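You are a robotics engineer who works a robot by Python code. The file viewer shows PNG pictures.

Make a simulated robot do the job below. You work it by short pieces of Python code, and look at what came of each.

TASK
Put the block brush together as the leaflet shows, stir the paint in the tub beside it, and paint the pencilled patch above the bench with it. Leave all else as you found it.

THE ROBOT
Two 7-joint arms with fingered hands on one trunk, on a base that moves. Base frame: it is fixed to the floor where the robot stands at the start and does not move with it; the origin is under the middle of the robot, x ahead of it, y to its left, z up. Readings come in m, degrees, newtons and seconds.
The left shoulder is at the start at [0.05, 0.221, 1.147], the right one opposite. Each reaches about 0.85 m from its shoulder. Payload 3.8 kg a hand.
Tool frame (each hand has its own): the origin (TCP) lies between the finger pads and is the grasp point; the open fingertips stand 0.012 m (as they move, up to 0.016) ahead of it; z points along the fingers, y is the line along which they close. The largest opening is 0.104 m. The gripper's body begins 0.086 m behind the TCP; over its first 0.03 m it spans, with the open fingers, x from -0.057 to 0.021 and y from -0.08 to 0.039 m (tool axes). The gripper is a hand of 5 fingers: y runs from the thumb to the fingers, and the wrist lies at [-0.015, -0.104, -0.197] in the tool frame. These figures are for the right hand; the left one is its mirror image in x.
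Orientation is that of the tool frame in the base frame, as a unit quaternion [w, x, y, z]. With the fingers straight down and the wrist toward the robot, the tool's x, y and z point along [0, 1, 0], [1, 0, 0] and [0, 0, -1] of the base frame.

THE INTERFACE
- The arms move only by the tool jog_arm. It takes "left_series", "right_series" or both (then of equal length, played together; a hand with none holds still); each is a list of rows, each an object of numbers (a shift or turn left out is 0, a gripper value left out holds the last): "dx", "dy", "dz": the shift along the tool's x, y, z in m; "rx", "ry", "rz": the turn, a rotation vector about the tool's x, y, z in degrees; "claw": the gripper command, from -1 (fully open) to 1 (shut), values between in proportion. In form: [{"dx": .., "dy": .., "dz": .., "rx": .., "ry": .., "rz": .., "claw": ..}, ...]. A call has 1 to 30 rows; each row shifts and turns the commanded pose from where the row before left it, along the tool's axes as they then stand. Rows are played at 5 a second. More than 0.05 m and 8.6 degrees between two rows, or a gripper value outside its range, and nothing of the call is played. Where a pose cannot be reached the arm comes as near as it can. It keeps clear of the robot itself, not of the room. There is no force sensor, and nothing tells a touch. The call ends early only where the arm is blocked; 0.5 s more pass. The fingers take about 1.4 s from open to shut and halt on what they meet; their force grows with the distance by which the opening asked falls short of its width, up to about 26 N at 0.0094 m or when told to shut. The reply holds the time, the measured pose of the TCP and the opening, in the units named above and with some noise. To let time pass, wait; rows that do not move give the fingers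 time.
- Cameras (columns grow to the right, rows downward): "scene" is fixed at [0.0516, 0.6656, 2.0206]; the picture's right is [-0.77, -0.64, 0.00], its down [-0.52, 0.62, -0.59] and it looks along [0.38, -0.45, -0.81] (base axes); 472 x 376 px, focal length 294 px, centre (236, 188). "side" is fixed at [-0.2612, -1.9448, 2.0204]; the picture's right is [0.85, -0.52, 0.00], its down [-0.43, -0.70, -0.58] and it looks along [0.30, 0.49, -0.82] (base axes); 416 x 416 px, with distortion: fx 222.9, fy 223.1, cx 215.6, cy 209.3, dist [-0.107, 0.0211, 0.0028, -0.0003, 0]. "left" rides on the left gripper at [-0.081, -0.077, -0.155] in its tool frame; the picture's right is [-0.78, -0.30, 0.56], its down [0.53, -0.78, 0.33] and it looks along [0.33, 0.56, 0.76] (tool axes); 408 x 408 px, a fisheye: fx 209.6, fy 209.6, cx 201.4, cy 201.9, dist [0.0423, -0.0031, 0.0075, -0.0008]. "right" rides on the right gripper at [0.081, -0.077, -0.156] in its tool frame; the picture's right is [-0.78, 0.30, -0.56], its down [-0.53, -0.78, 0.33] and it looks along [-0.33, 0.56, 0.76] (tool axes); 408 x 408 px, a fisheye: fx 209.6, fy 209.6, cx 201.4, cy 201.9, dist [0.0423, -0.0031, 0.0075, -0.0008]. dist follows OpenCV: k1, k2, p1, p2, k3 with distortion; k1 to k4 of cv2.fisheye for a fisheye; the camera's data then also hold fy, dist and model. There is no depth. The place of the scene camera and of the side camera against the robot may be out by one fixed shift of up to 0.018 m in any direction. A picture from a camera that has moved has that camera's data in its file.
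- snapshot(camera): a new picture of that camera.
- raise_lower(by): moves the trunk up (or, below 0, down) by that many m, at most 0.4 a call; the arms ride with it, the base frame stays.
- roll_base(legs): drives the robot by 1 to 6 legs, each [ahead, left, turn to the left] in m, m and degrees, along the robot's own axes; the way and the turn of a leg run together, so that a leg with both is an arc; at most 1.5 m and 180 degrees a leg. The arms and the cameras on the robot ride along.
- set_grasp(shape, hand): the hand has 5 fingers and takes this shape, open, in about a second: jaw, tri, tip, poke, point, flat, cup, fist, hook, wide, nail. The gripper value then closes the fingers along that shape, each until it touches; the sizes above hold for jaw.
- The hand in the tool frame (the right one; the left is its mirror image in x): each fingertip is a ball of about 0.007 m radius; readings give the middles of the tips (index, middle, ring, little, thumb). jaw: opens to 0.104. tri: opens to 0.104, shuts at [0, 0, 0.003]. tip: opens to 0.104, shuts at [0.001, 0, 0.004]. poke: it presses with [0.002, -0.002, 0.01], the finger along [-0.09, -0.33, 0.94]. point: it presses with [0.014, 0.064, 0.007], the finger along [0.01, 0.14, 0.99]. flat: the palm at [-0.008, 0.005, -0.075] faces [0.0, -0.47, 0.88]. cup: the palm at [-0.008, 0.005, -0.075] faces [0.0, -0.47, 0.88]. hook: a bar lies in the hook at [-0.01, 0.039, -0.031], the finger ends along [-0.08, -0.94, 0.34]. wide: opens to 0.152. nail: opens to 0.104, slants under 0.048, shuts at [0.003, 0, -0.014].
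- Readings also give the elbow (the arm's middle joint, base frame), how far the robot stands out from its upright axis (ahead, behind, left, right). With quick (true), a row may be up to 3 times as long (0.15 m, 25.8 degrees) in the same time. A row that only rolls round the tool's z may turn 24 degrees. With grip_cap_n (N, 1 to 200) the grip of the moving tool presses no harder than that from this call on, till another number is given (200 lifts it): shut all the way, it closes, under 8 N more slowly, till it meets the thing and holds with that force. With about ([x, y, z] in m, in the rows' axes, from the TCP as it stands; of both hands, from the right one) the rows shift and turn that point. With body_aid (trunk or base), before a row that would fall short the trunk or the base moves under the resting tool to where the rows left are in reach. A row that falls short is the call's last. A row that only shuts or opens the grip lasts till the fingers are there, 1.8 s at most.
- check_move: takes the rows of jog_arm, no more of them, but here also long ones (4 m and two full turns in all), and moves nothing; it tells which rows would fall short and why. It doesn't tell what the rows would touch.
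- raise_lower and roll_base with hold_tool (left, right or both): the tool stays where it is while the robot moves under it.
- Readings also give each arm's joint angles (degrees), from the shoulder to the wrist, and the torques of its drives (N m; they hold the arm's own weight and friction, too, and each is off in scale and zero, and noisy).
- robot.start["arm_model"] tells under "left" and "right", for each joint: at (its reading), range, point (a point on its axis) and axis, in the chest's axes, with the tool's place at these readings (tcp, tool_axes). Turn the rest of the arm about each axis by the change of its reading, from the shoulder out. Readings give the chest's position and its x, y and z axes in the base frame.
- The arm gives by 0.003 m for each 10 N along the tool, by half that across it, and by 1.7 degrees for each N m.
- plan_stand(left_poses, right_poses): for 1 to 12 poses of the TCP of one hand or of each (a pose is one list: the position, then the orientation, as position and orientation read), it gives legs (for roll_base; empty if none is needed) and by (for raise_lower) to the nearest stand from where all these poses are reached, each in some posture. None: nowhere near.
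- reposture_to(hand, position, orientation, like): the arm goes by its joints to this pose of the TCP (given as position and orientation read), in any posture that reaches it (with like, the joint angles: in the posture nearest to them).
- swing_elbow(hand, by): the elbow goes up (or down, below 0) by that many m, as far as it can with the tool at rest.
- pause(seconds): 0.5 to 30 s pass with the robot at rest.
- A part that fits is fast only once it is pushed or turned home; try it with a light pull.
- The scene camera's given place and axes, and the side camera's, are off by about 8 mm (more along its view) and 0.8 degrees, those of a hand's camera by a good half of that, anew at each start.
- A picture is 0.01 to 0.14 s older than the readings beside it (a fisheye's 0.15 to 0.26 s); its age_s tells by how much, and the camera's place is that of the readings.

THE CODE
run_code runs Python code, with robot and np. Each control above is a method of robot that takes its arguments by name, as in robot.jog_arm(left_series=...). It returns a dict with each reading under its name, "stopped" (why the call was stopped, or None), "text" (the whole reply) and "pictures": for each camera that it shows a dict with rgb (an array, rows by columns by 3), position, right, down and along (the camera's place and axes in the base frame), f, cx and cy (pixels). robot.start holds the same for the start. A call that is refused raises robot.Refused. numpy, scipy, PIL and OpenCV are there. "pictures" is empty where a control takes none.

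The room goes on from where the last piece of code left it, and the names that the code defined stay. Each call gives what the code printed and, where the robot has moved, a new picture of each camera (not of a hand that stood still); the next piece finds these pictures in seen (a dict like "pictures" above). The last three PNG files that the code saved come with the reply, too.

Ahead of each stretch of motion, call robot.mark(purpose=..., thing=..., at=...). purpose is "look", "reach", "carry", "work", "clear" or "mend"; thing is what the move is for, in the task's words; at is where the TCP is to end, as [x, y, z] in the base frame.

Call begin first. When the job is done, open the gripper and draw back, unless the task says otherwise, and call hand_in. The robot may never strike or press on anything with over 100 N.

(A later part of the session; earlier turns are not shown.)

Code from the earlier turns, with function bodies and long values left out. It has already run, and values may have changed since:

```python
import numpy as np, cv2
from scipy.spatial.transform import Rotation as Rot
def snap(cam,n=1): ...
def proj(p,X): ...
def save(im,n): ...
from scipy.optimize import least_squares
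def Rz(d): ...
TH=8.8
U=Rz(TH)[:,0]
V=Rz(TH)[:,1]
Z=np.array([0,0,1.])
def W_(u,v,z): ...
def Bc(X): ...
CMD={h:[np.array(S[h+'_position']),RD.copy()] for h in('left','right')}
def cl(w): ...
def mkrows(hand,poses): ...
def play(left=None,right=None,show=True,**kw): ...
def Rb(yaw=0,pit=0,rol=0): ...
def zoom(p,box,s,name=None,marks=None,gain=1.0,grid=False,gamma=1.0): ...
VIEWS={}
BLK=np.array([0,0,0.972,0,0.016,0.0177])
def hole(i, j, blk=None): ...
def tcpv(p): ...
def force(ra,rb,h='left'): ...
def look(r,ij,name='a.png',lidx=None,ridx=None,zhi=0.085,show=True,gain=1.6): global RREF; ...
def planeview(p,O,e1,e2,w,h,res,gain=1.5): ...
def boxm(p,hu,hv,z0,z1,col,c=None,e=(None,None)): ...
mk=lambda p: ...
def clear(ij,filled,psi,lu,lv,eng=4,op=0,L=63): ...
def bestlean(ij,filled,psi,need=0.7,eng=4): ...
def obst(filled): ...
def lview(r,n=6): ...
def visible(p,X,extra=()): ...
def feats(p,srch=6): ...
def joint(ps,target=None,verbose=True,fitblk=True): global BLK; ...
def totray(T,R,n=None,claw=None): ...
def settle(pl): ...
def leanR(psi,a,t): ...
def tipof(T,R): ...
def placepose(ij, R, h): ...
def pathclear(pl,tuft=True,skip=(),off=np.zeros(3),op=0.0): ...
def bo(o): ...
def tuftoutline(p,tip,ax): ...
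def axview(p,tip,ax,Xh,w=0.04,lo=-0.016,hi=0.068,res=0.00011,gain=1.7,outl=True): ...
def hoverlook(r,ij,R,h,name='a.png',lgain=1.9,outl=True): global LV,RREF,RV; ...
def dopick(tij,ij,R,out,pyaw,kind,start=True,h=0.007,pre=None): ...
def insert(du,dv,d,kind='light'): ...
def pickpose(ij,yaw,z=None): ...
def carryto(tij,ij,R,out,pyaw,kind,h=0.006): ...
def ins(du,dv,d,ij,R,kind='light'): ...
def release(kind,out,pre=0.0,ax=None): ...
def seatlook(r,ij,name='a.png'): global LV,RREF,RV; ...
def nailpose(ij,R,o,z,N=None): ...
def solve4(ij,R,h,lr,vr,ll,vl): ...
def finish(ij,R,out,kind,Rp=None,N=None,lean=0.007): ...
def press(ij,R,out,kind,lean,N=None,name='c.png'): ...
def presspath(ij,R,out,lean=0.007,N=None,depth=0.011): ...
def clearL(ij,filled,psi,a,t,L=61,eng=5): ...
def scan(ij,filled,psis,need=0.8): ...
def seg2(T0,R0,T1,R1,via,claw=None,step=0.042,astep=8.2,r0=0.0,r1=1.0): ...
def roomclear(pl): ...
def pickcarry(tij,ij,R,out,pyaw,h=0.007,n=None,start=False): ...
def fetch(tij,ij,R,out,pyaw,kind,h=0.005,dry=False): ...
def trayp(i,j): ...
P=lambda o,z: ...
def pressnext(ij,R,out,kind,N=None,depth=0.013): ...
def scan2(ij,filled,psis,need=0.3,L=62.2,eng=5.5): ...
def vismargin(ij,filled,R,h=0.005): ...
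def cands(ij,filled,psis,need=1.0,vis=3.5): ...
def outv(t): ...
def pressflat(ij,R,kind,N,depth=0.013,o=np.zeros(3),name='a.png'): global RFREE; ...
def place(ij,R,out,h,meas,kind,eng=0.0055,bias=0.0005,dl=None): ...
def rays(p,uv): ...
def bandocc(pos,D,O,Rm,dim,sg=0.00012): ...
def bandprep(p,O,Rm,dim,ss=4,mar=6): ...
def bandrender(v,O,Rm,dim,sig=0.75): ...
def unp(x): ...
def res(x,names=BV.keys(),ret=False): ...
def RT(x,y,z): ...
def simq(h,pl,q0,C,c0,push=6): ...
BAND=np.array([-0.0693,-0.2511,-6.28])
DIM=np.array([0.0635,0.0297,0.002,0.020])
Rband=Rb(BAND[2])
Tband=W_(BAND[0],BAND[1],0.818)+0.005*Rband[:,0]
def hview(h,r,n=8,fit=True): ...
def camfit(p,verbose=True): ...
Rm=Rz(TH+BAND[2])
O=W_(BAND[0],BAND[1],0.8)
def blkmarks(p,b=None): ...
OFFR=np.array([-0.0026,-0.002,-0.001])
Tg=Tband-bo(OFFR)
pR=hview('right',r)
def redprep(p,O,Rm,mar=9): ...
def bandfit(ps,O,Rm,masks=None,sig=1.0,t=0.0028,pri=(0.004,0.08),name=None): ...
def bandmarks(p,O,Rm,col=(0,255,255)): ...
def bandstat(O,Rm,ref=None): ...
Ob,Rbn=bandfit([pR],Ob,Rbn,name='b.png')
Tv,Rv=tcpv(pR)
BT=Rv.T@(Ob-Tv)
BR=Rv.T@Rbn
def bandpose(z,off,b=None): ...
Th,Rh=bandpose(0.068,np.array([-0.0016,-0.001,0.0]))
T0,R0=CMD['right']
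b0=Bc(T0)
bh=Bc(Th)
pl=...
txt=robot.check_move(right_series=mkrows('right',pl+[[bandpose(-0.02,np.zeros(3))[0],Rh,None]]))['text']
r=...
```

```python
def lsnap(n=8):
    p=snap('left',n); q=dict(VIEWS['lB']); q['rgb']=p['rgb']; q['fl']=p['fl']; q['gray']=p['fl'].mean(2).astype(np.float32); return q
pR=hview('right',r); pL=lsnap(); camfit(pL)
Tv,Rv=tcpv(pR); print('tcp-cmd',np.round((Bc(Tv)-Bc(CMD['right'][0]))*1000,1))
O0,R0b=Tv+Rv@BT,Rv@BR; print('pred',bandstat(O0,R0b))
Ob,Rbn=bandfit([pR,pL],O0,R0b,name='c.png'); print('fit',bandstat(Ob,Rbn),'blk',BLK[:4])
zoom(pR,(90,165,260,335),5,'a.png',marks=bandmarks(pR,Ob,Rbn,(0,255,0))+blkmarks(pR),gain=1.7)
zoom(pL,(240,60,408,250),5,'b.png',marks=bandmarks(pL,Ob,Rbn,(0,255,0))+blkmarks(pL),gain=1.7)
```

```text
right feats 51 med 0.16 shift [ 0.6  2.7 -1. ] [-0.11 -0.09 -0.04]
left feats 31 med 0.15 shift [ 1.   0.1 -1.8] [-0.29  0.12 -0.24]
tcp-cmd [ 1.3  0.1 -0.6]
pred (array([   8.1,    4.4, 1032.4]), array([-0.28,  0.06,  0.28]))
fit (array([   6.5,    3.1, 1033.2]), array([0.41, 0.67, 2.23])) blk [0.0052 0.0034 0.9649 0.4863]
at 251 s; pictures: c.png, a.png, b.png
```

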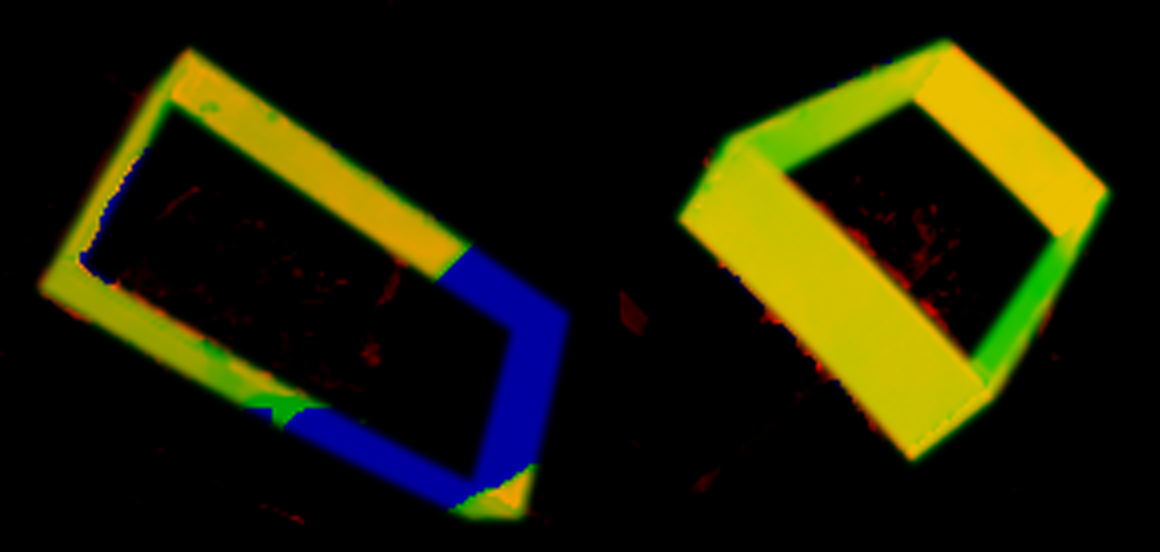

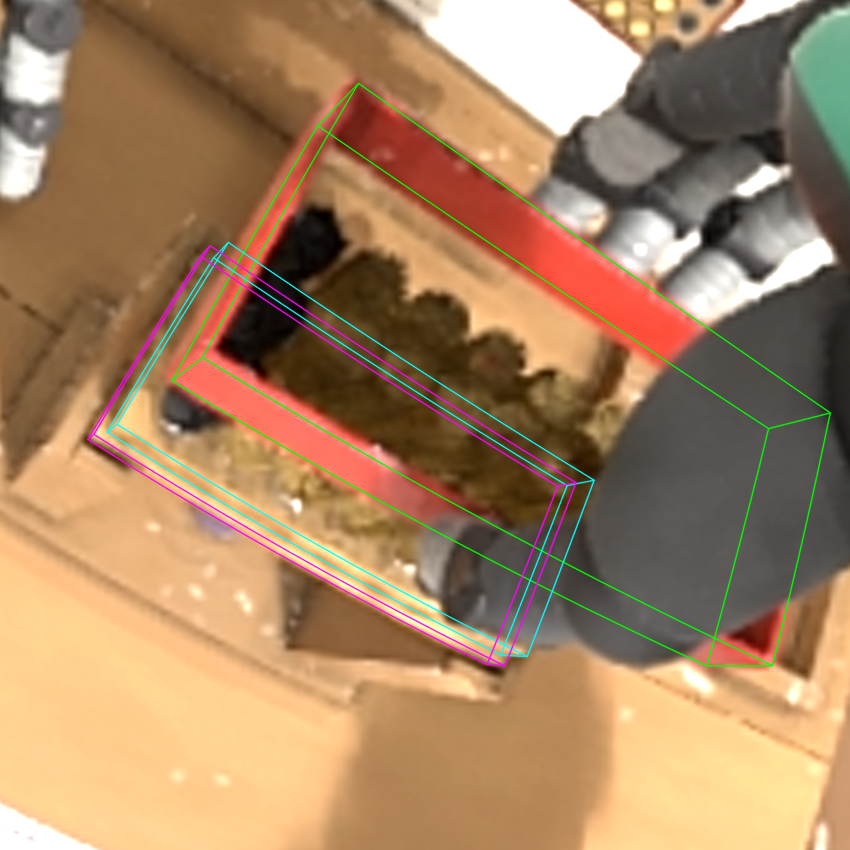

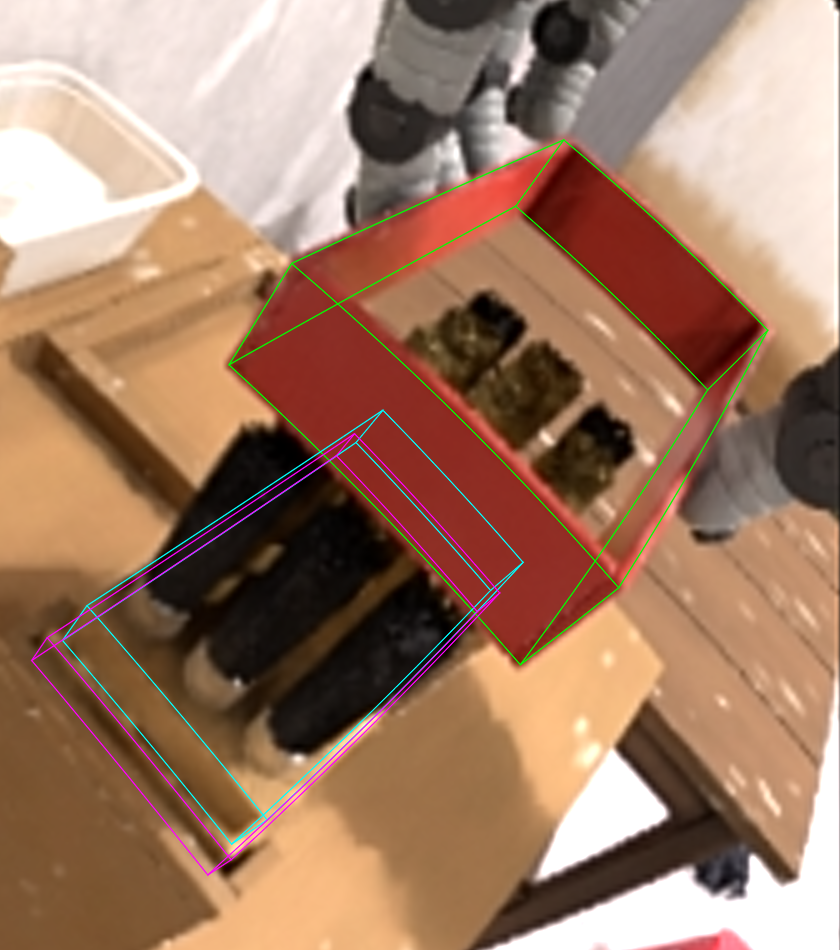

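```python
ft=np.array(r['right_fingertips']); print(np.round(ft*1000,1))
Tv,Rv=tcpv(pR); BT=Rv.T@(Ob-Tv); BR=Rv.T@Rbn; print(np.round(BT*1000,1))
print('tips in band frame',np.round((ft-BT)@BR*1000,1))
a=zoom(pR,(190,170,270,250),9,None,marks=[(proj(pR,Tv+ft@Rv.T),(0,255,255))],gain=1.5); b=zoom(pL,(290,50,370,130),9,None,marks=[(proj(pL,Tv+ft@Rv.T),(0,255,255))],gain=1.4)
save(np.hstack([a,b]),'a.png')
```

```text
[[  6.1  35.4   4.2]
 [-11.5  34.    3.8]
 [-28.3  33.8   0. ]
 [-43.   31.3 -12.1]
 [  0.  -35.2   2.5]]
[-9.2  1.  17.9]
tips in band frame [[ 34.1  15.9  13.9]
 [ 33.   -1.7  14.3]
 [ 33.1 -18.6  18. ]
 [ 30.8 -33.4  30. ]
 [-36.4   8.4  15.3]]
at 251 s; pictures: a.png
```

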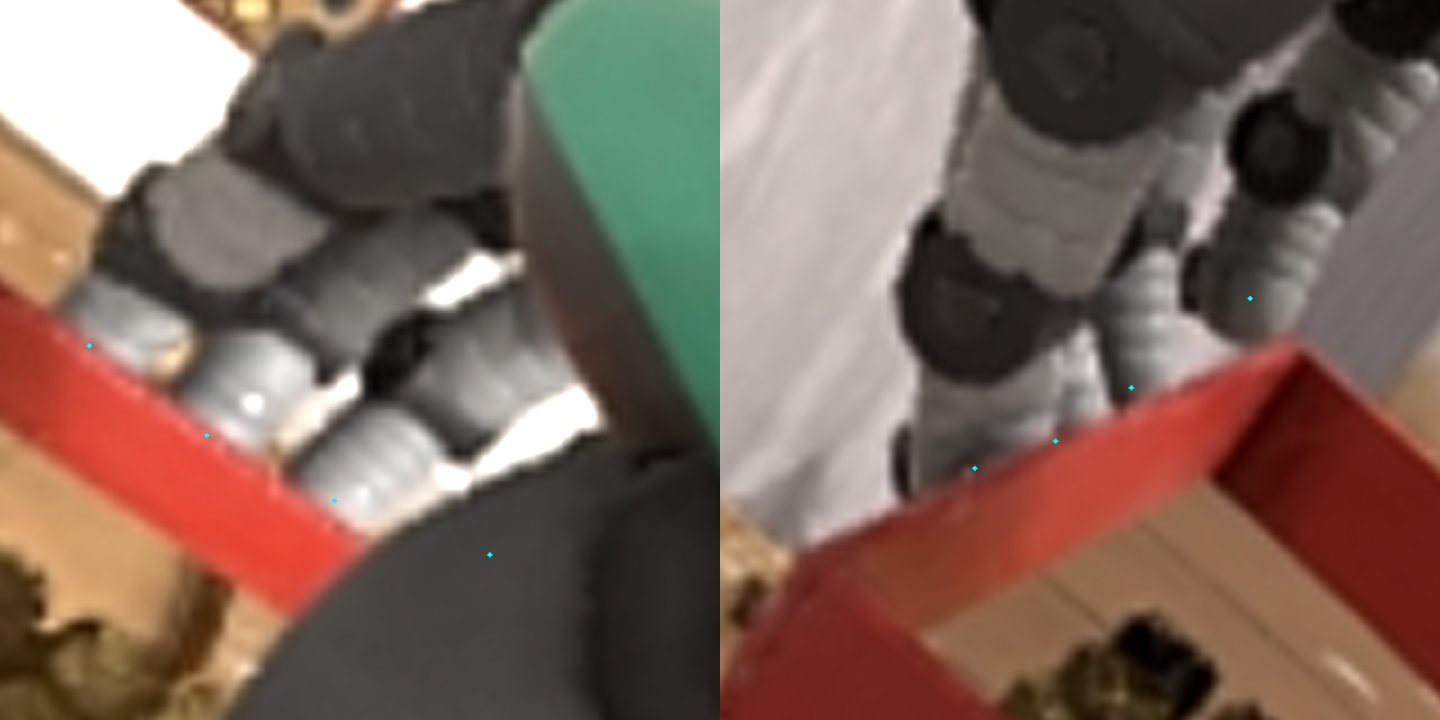

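```python
def bandto(Ob,Rbn,Od,Rd):
    T,R=CMD['right']; dR=Rd@Rbn.T; return Od+dR@(T-Ob),dR@R
Rd=Rz(TH+BLK[3]); c=hole(0,0)
pl=[list(bandto(Ob,Rbn,c+z*Z+du*U,Rd))+[None] for z,du in((0.060,0.0003),(0.042,0.0005),(0.022,0.0005),(0.010,0.0),(0.004,-0.0003),(0.004,-0.0003))]
robot.mark(purpose='carry',thing='red band down round the tufts',at=pl[-1][0].tolist())
r0=r; r=play(right=pl); print('force',force(r0,r,'right'))
def bandlook(r,names=('a.png','b.png')):
    global pR,pL,Ob,Rbn
    pR=hview('right',r); pL=lsnap(); Tv,Rv=tcpv(pR); print('tcp-cmd',np.round((Bc(Tv)-Bc(CMD['right'][0]))*1000,1))
    print('pred',bandstat(Tv+Rv@BT,Rv@BR))
    Ob,Rbn=bandfit([pR],Tv+Rv@BT,Rv@BR,pri=(0.001,0.02)); print('fit R',bandstat(Ob,Rbn),'blk',np.round(BLK[:4]*[1000,1000,1000,1],1))
    a=zoom(pR,(100,185,260,320),5,None,marks=bandmarks(pR,Ob,Rbn,(0,255,0))+blkmarks(pR),gain=1.4); save(np.hstack([a,zoom(pR,(100,185,260,320),5,None,gain=1.4)]),names[0])
    a=zoom(pL,(235,120,365,245),6,None,marks=bandmarks(pL,Ob,Rbn,(0,255,0))+blkmarks(pL),gain=1.8); save(np.hstack([a,zoom(pL,(235,120,365,245),6,None,gain=1.8)]),names[1])
bandlook(r)
```

```text
t 252.8 stopped None chest [0.078, 0.3337, 1.151] base [0.0692, 0.3319, 9.0]
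right B [0.0024 0.0102 0.9875] err mm [ 0.1 -2.3  0. ] deg [0.18 0.22 0.22] w 0.0541 q [83.4, 27.0, -66.5, 97.7, -134.0, 89.3, -120.6]
force [-1.4 -0.6 -0.3]
right feats 47 med 0.19 shift [ 0.1  2.4 -1. ] [-0.14 -0.06 -0.08]
tcp-cmd [ 0.7 -0.4 -0.6]
pred (array([  4.3,   3. , 968.8]), array([ 0.3 , -0.  ,  0.74]))
fit R (array([  4.5,   4.1, 969.6]), array([ 0.61, -0.08,  0.16])) blk [  5.2   3.4 964.9   0.5]
at 253 s; pictures: scene, right, side, a.png, b.png
```

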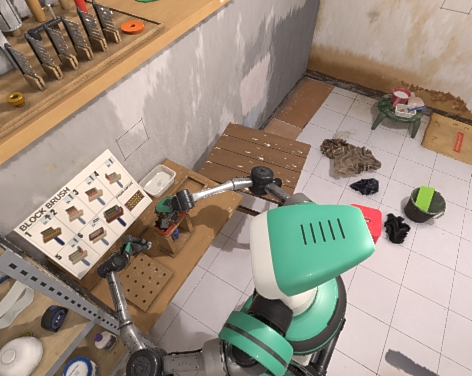

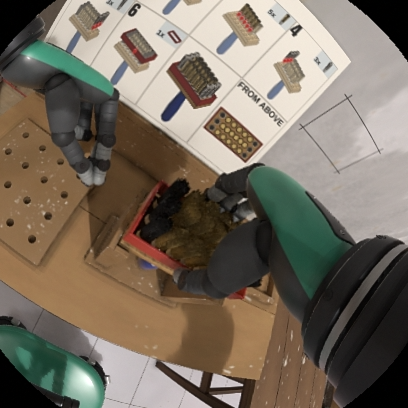

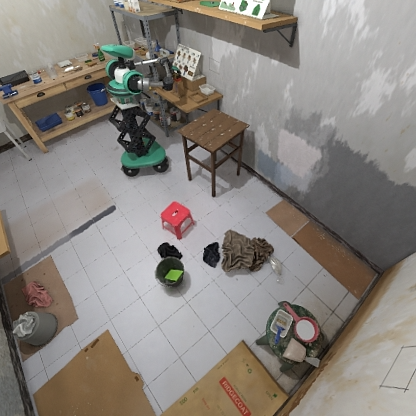

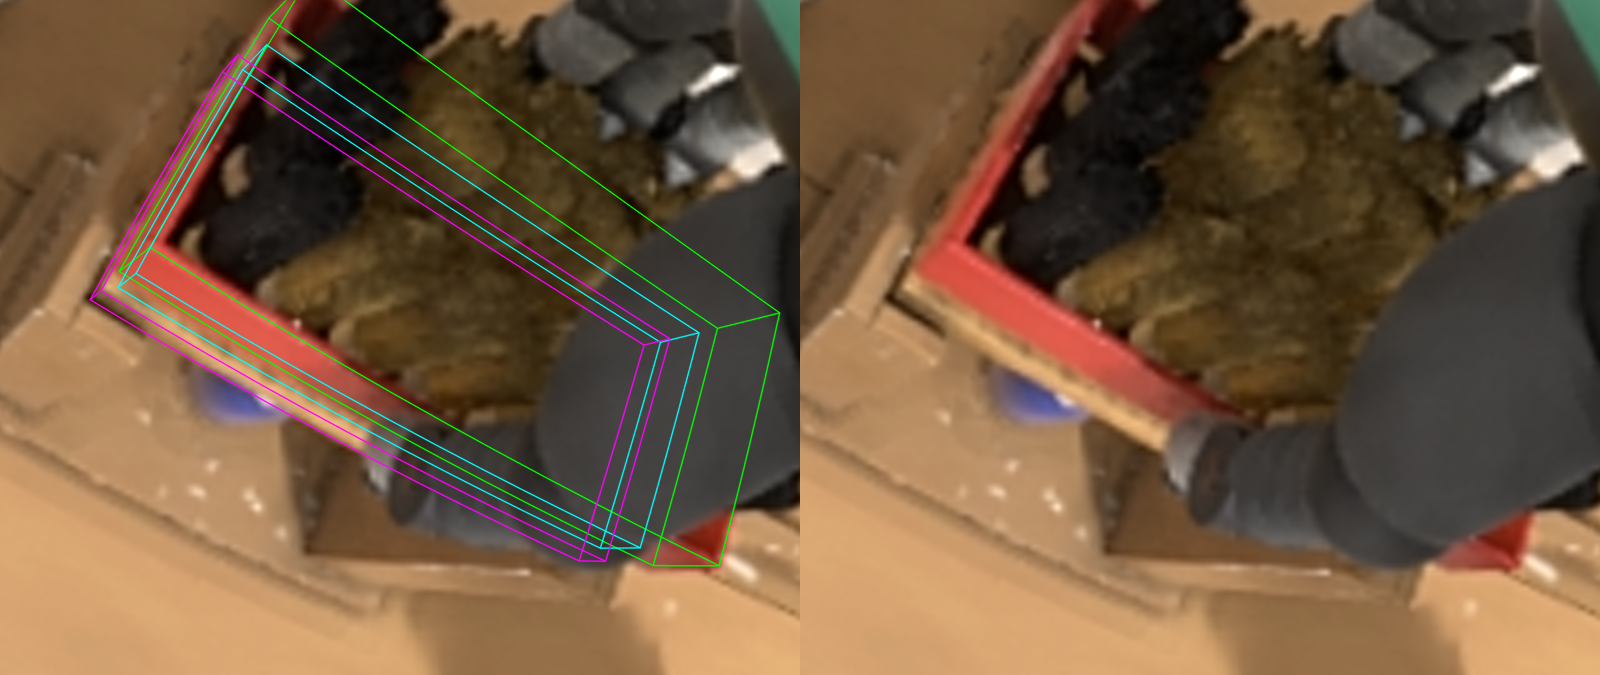

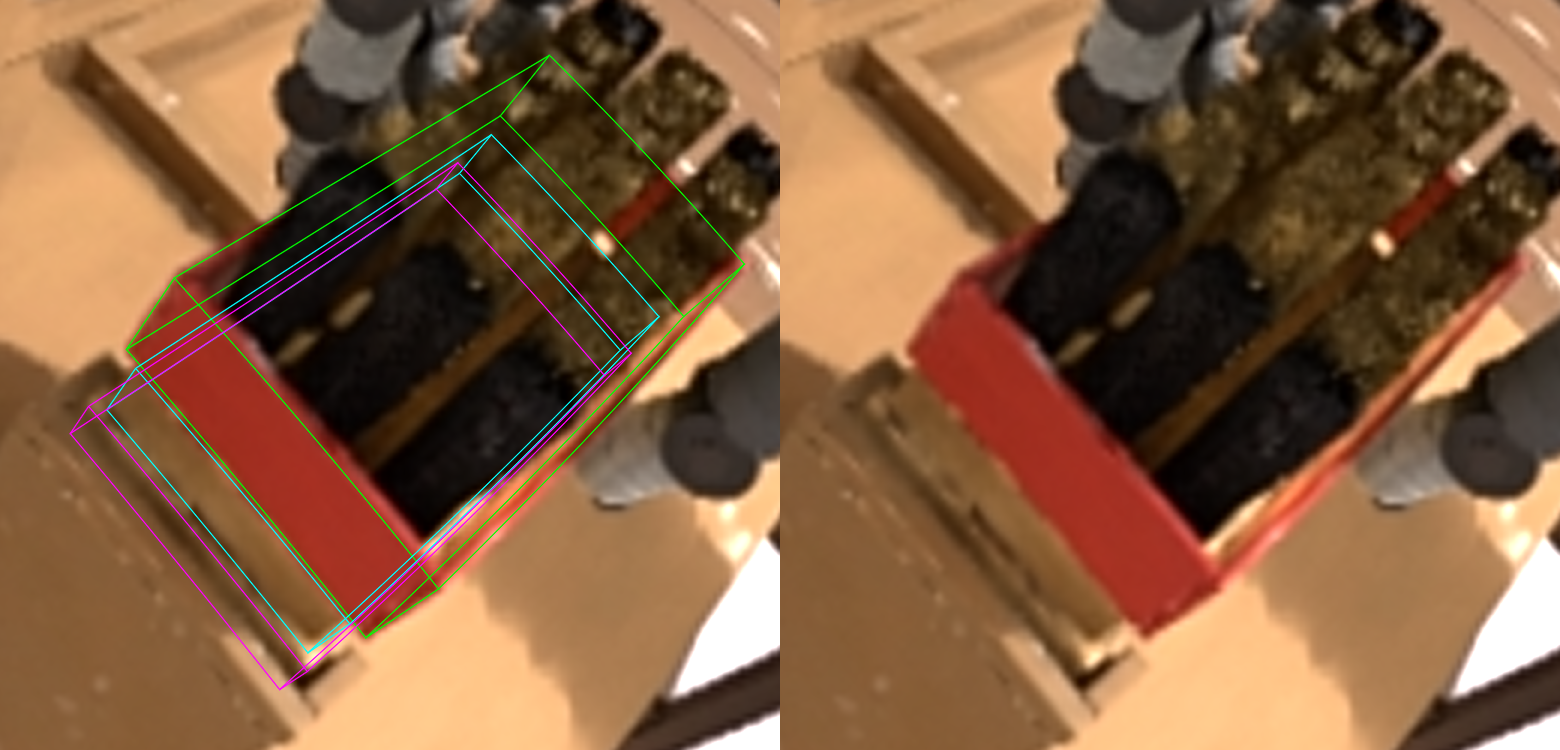

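```python
def endview(p,name,gain=1.8):
    Rm=Rz(TH+BLK[3]); eu,ev=Rm[:,0],Rm[:,1]; res=0.00007
    O_=hole(0,0)+0.0625*ev+0.042*eu+0.032*Z; im=planeview(p,O_,-eu,-Z,0.084,0.062,res,gain=gain).copy()
    for u in(-0.0297,-0.0272,0.0272,0.0297):
        x=int((0.042-u)/res)
        for y in range(0,im.shape[0],9): cv2.circle(im,(x,y),0,(0,255,255) if abs(u)<0.029 else (0,255,0),-1)
    for z in(0,-0.014,-0.024):
        y=int((0.032-z)/res)
        for x in range(0,im.shape[1],9): cv2.circle(im,(x,y),0,(0,255,255),-1)
    save(im,name)
pL=lsnap(16); endview(pL,'a.png')
Rm=Rz(TH+BLK[3]); eu,ev=Rm[:,0],Rm[:,1]; res_=0.00011
im=planeview(pR,hole(0,0)-0.0295*eu+0.08*ev+0.04*Z,-ev,-Z,0.16,0.08,res_,gain=1.3).copy()
for v in(-0.0635,0.0635):
    x=int((0.08-v)/res_)
    for y in range(0,im.shape[0],9): cv2.circle(im,(x,y),0,(0,255,0),-1)
for z in(0.024,0.004,-0.014,-0.024):
    y=int((0.04-z)/res_)
    for x in range(0,im.shape[1],9): cv2.circle(im,(x,y),0,(0,255,255),-1)
save(im,'b.png')
```

```text
at 253 s; pictures: a.png, b.png
```

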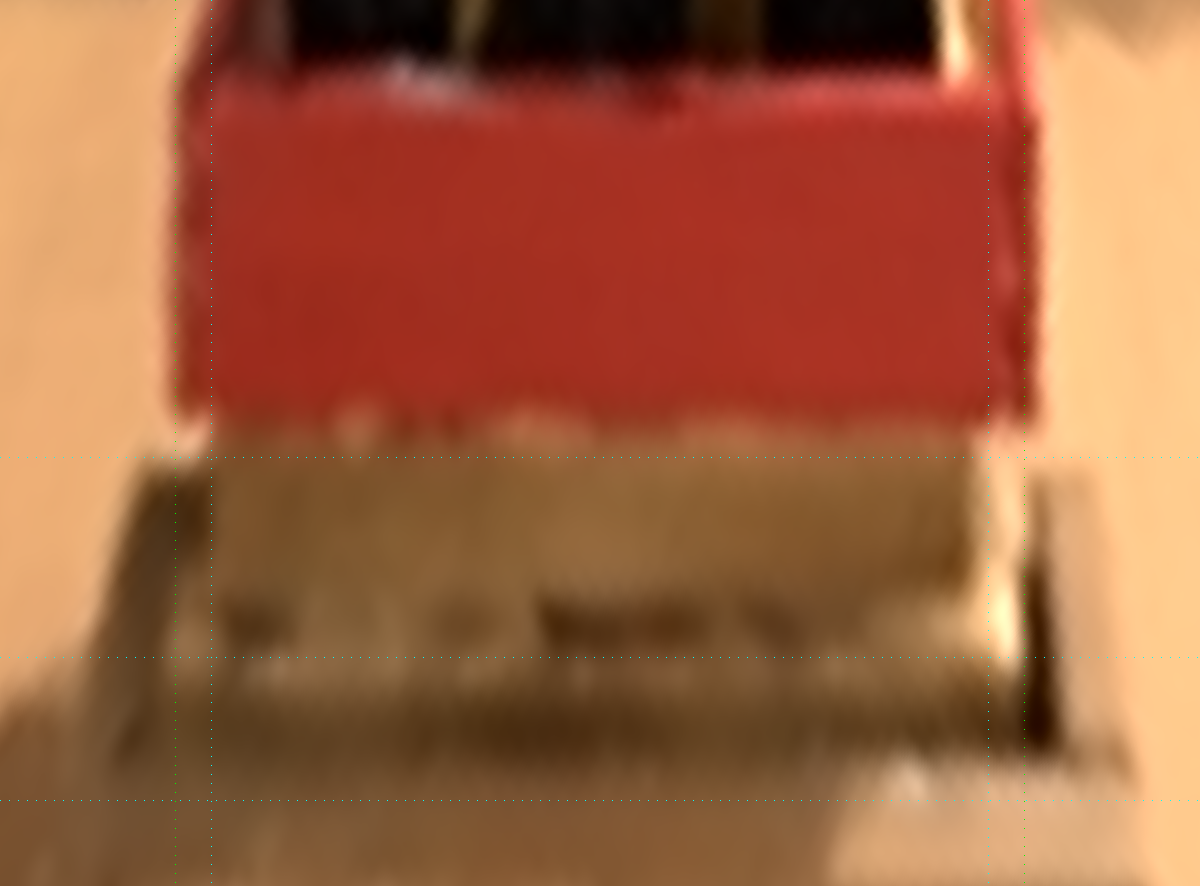

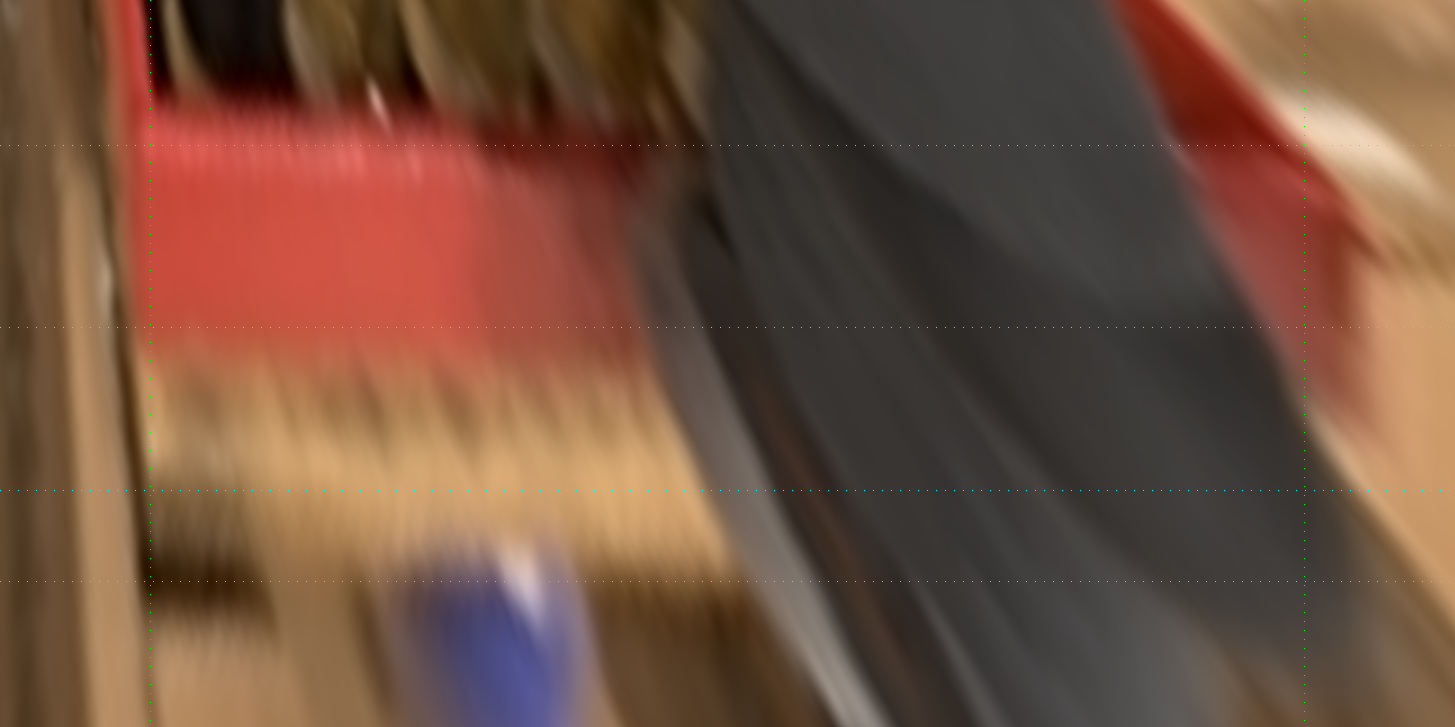

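```python
RF=r
dR=Rz(0.6)@Rot.from_rotvec(-np.radians(0.5)*U).as_matrix()
P_=lambda dz:list(bandto(Ob,Rbn,Ob+0.0014*U-0.0007*V+dz*Z,dR@Rbn))+[None]
pl=[P_(-0.0015),P_(-0.004),P_(-0.0075),P_(-0.0105),P_(-0.0105)]
robot.mark(purpose='work',thing='push the red band down on the block',at=(pl[-1][0]-0.009*Z).tolist())
r=play(right=pl); print('force',force(RF,r,'right')); bandlook(r); endview(pL,'c.png')
```

```text
t 254.7 stopped None chest [0.078, 0.3336, 1.151] base [0.0692, 0.3319, 9.0]
right B [0.0035 0.0111 0.9772] err mm [-0.  -0.8  0.3] deg [ 0.04  0.07 -0.31] w 0.0543 q [82.9, 26.9, -67.5, 97.6, -134.9, 88.7, -120.5]
force [ 0.1 -1.4 -0.3]
right feats 48 med 0.21 shift [ 0.4  1.1 -2.1] [-0.11 -0.08 -0.09]
tcp-cmd [ 0.   0.1 -1.6]
pred (array([  5. ,   2.7, 957.4]), array([-0.46, -0.04,  1.01]))
fit R (array([  4.7,   4. , 959.1]), array([1.8 , 0.65, 0.82])) blk [  5.2   3.4 964.9   0.5]
at 255 s; pictures: scene, right, side, a.png, b.png, c.png
```

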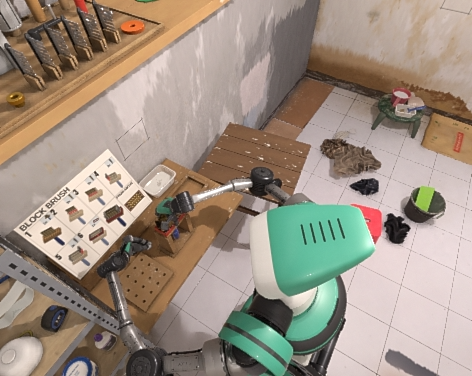

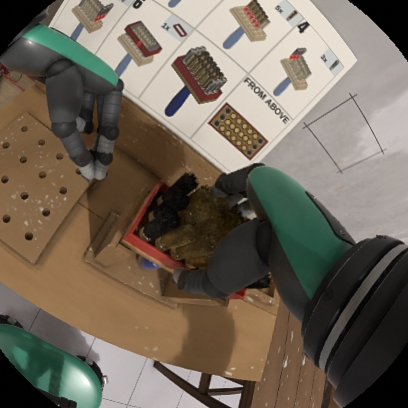

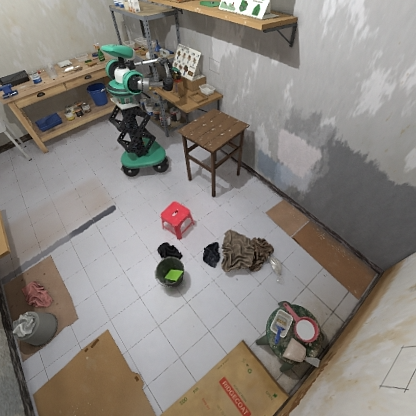

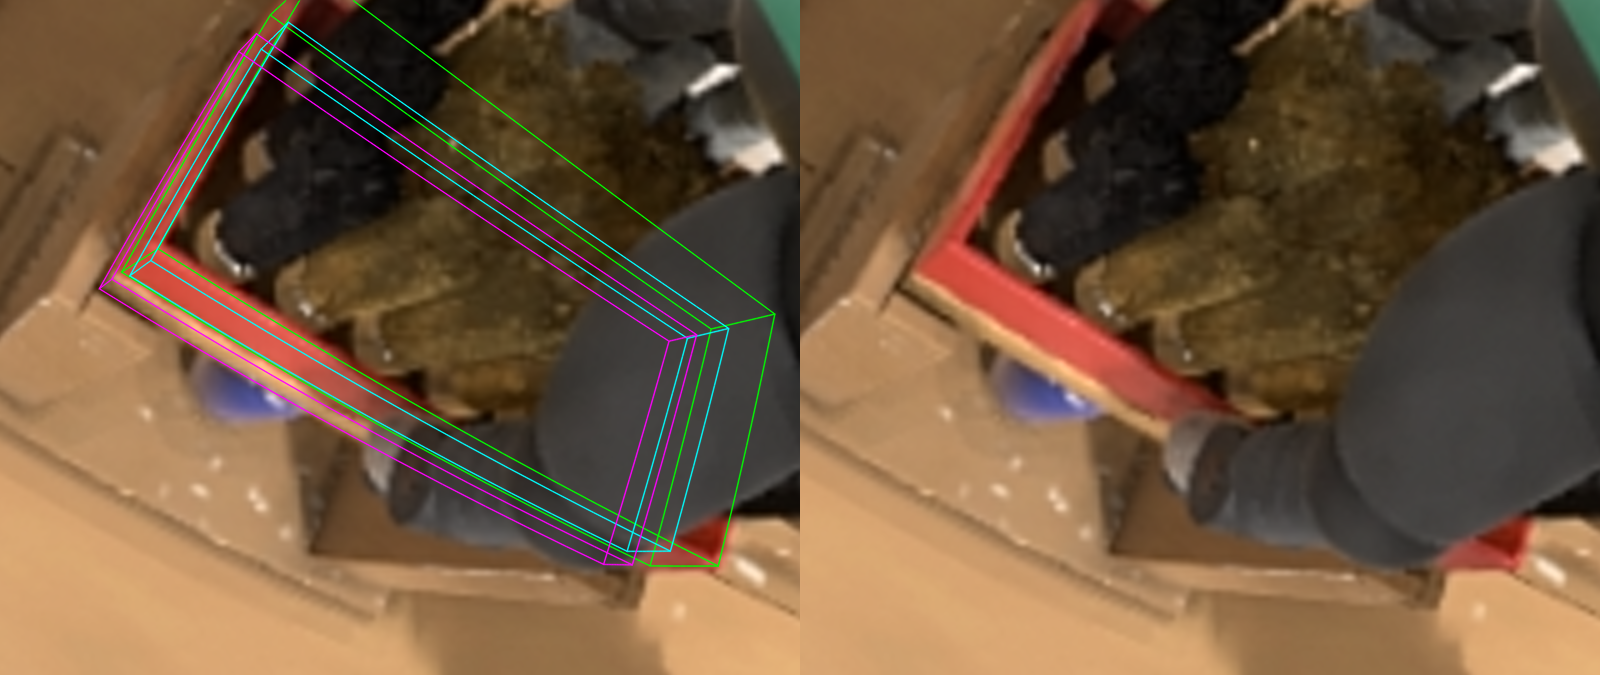

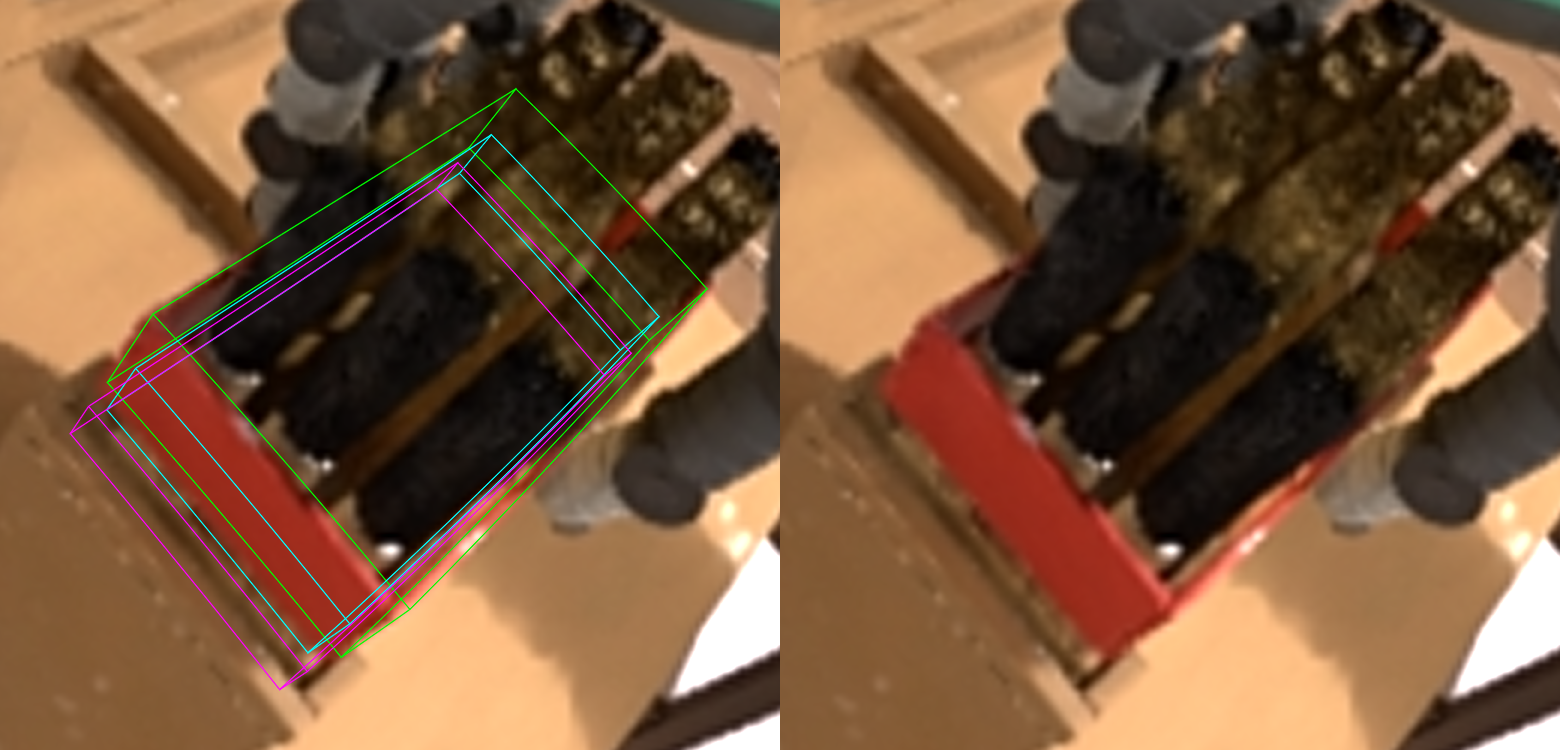

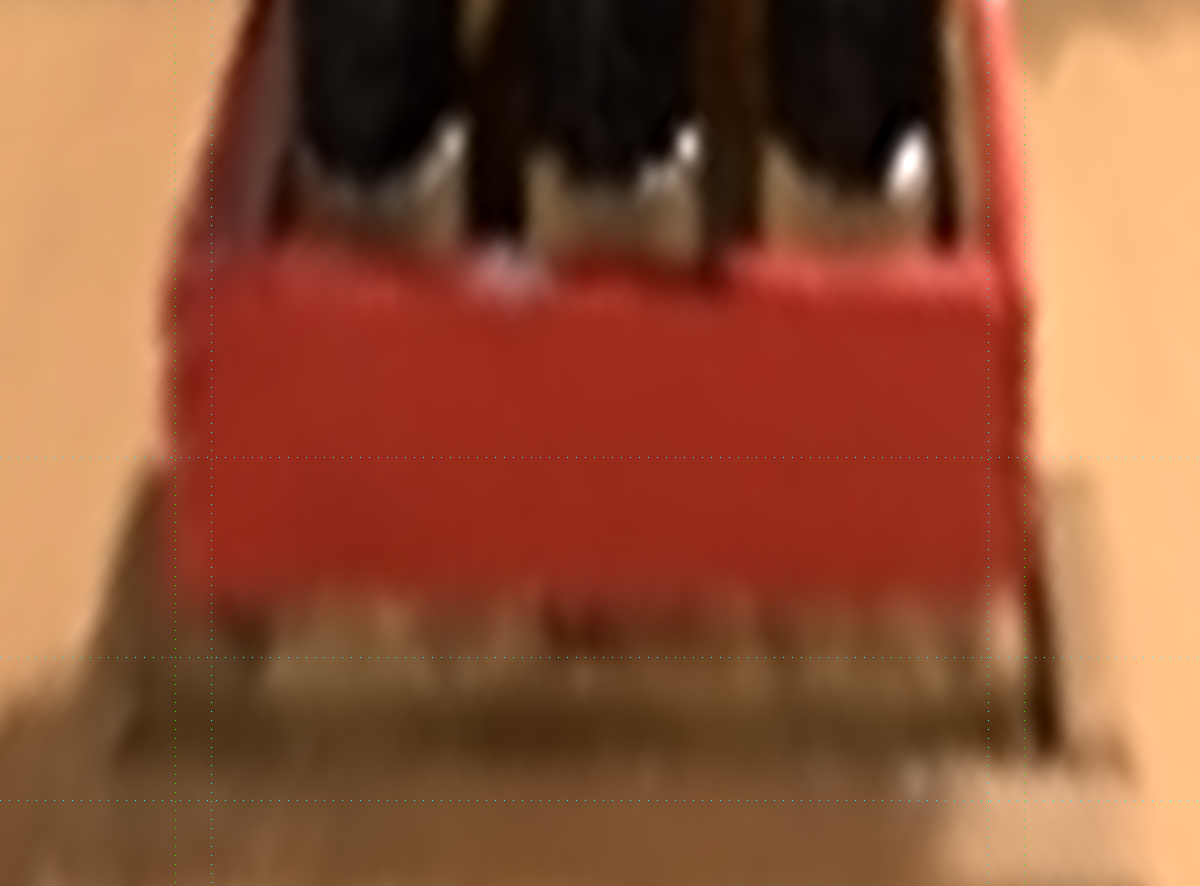

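```python
T,R=CMD['right']; pl=[[T-dz*Z,R,None] for dz in(0.005,0.010,0.017,0.017)]
r=play(right=pl); print('force',force(RF,r,'right')); print(np.round(np.array(r['right_fingertips'])*1000,1)); bandlook(r); endview(pL,'c.png')
```

```text
t 255.9 stopped None chest [0.0784, 0.3348, 1.1515] base [0.0692, 0.3319, 9.0]
right B [0.0025 0.0103 0.968 ] err mm [-1.1 -1.5  8.1] deg [ 0.09 -0.41 -0.06] w 0.0543 q [82.0, 27.3, -68.2, 98.0, -136.0, 87.4, -120.0]
force [ 1.7 -1.6 12.5]
[[  6.1  35.4   4.2]
 [-11.2  35.5   4.8]
 [-28.1  34.8   0.4]
 [-43.   31.3 -12.1]
 [  0.  -34.8   2.8]]
right feats 46 med 0.18 shift [ 1.1  2.9 -1.1] [-0.03 -0.09 -0.07]
tcp-cmd [0.  0.7 7.2]
pred (array([  5.2,   3.4, 949.2]), array([-0.31, -0.56,  1.04]))
fit R (array([  5. ,   4.1, 954.5]), array([1.08, 0.93, 0.6 ])) blk [  5.2   3.4 964.9   0.5]
at 256 s; pictures: scene, right, side, a.png, b.png, c.png
```

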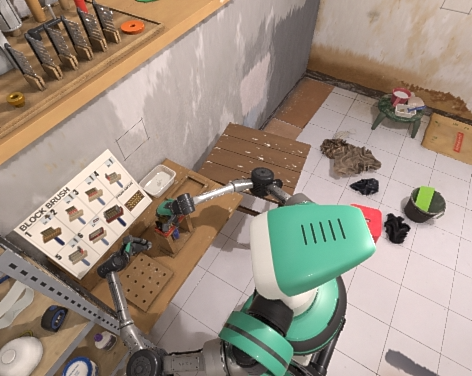

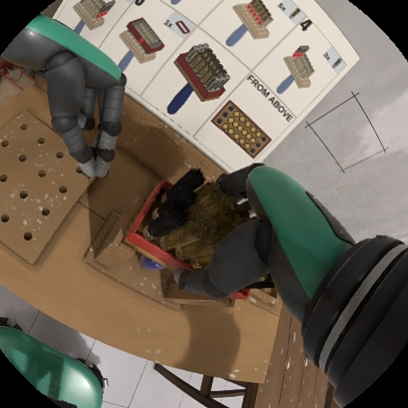

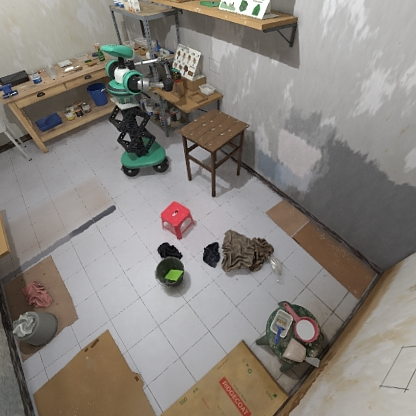

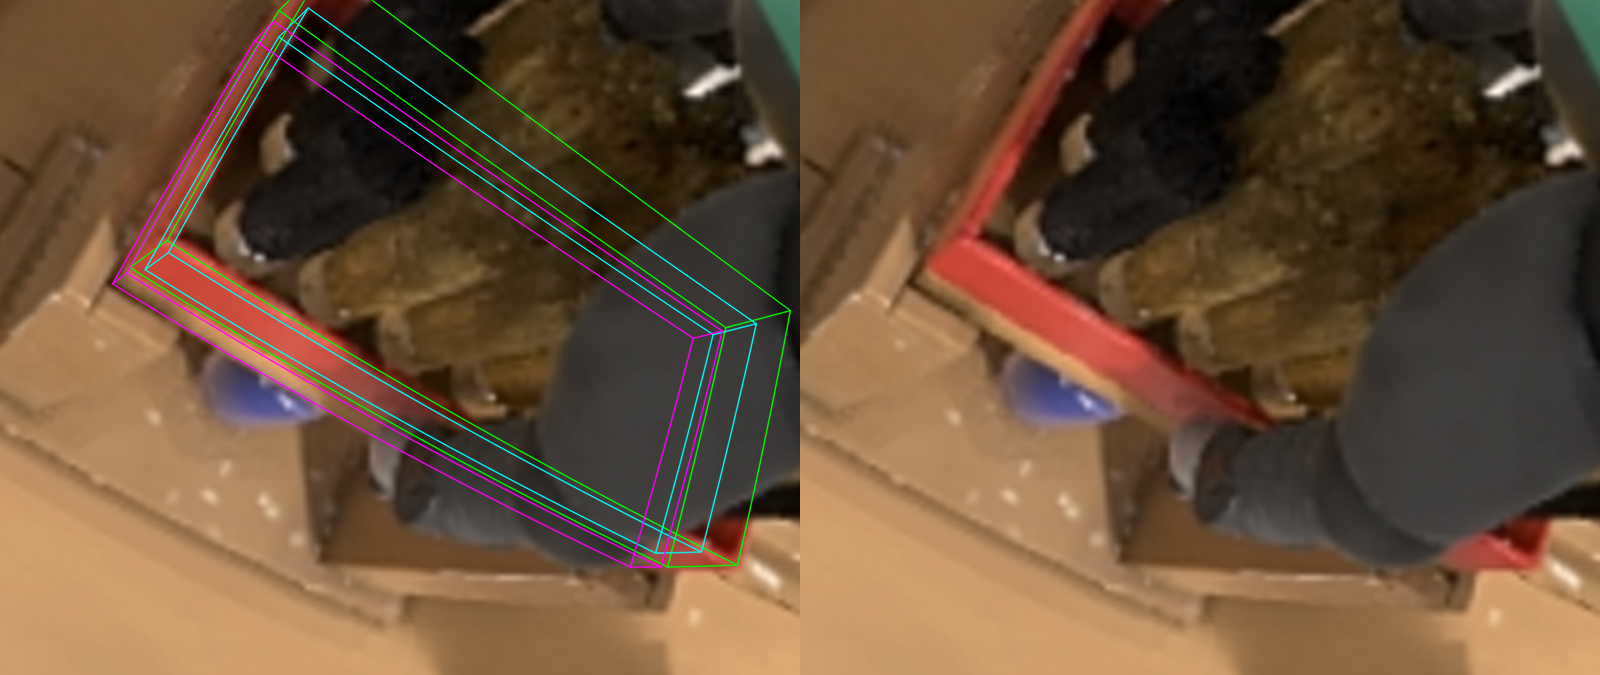

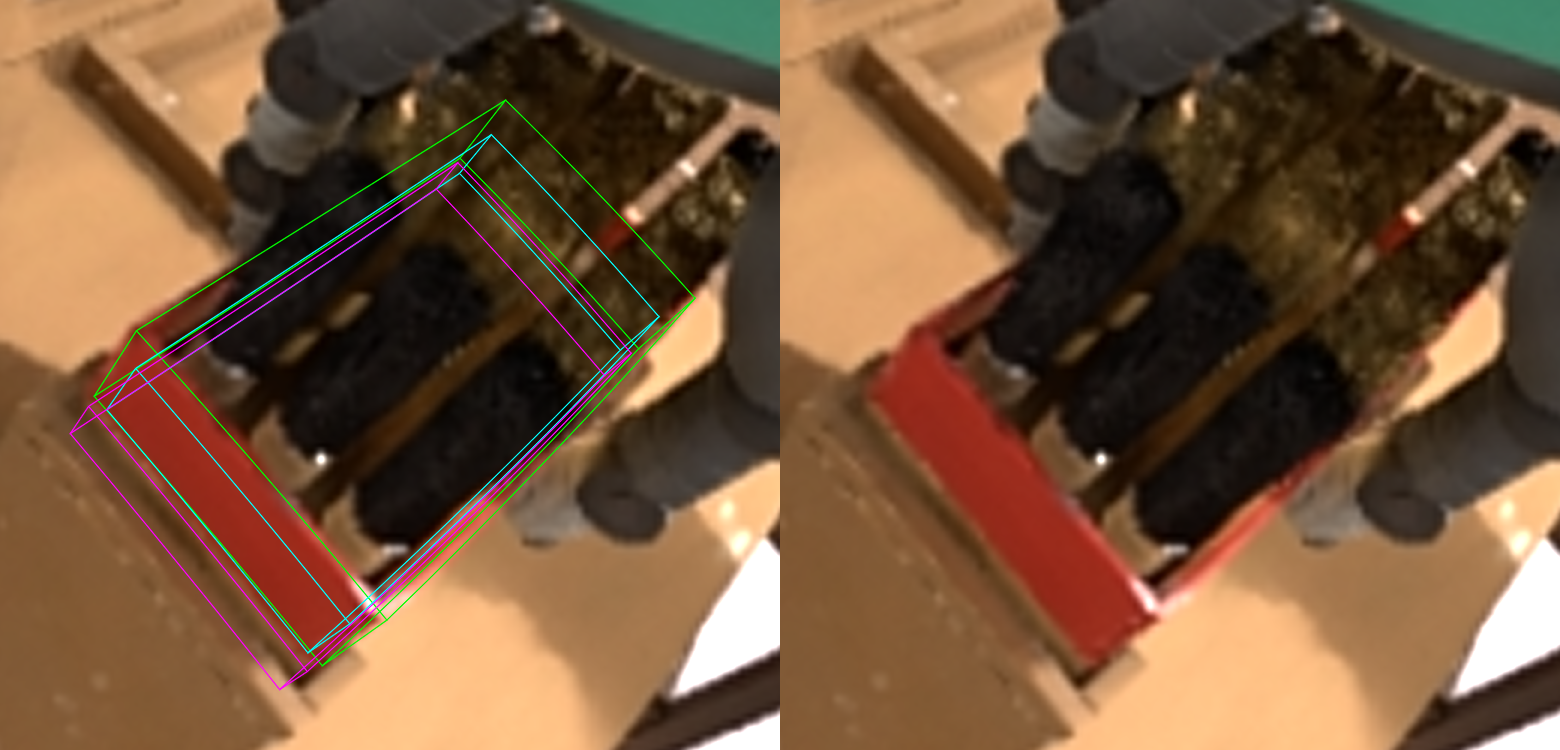

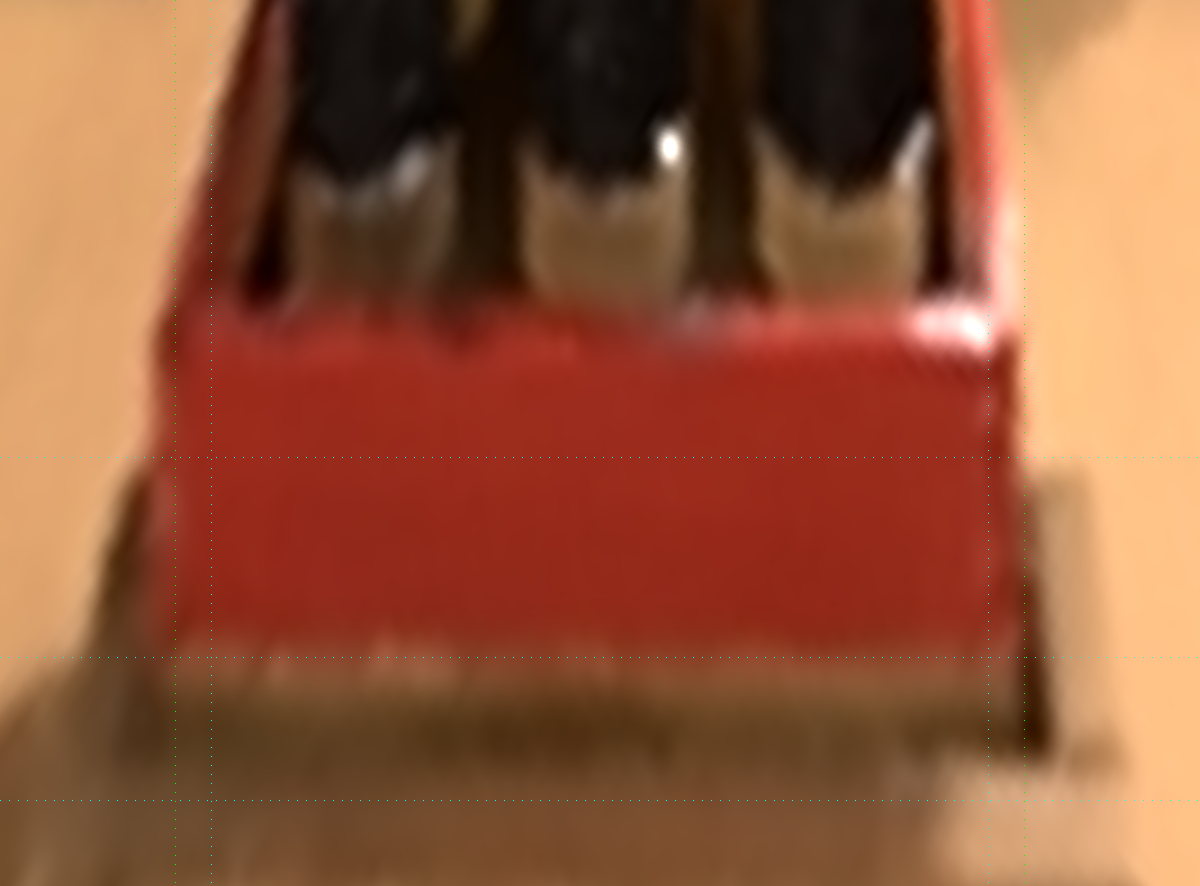

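```python
T,R=CMD['right']; Tv,Rv=tcpv(pR); off=np.array([0.0002,0.0002,-0.0008])
c=hole(0,0); Rp_=Rb(BLK[3]); P_=lambda z,cl_=None:[c+0.002*V+z*Z-bo(off),Rp_,cl_]
print(np.round((Bc(T)-Bc(c))*1000,1))
pl=[[T+0.008*Z,R,cl(0.066)],P_(0.016),P_(0.025),P_(0.025,cl(0.046)),P_(0.023)]
robot.mark(purpose='work',thing='press the red band home',at=P_(0.008)[0].tolist())
r=play(right=pl); RF=r; print(np.round(np.array(r['right_fingertips'])*1000,1))
pL=lsnap(12); endview(pL,'c.png'); zoom(pL,(235,90,408,245),6,'b.png',gain=1.8)
```

```text
[-1.6  8.5 -5.1]
t 258.3 stopped None chest [0.0784, 0.3344, 1.1515] base [0.0692, 0.3319, 9.0]
right B [0.003  0.0042 0.99  ] err mm [-2.  -1.   1.3] deg [-0.09  0.07 -0.28] w 0.0474 q [84.4, 27.2, -67.1, 97.5, -133.8, 90.6, -119.5]
[[  5.8  30.    4. ]
 [-11.1  30.4   4.6]
 [-28.2  31.6   0.4]
 [-42.9  33.3 -11.8]
 [  0.2 -32.5   4. ]]
at 258 s; pictures: scene, right, side, c.png, b.png
```

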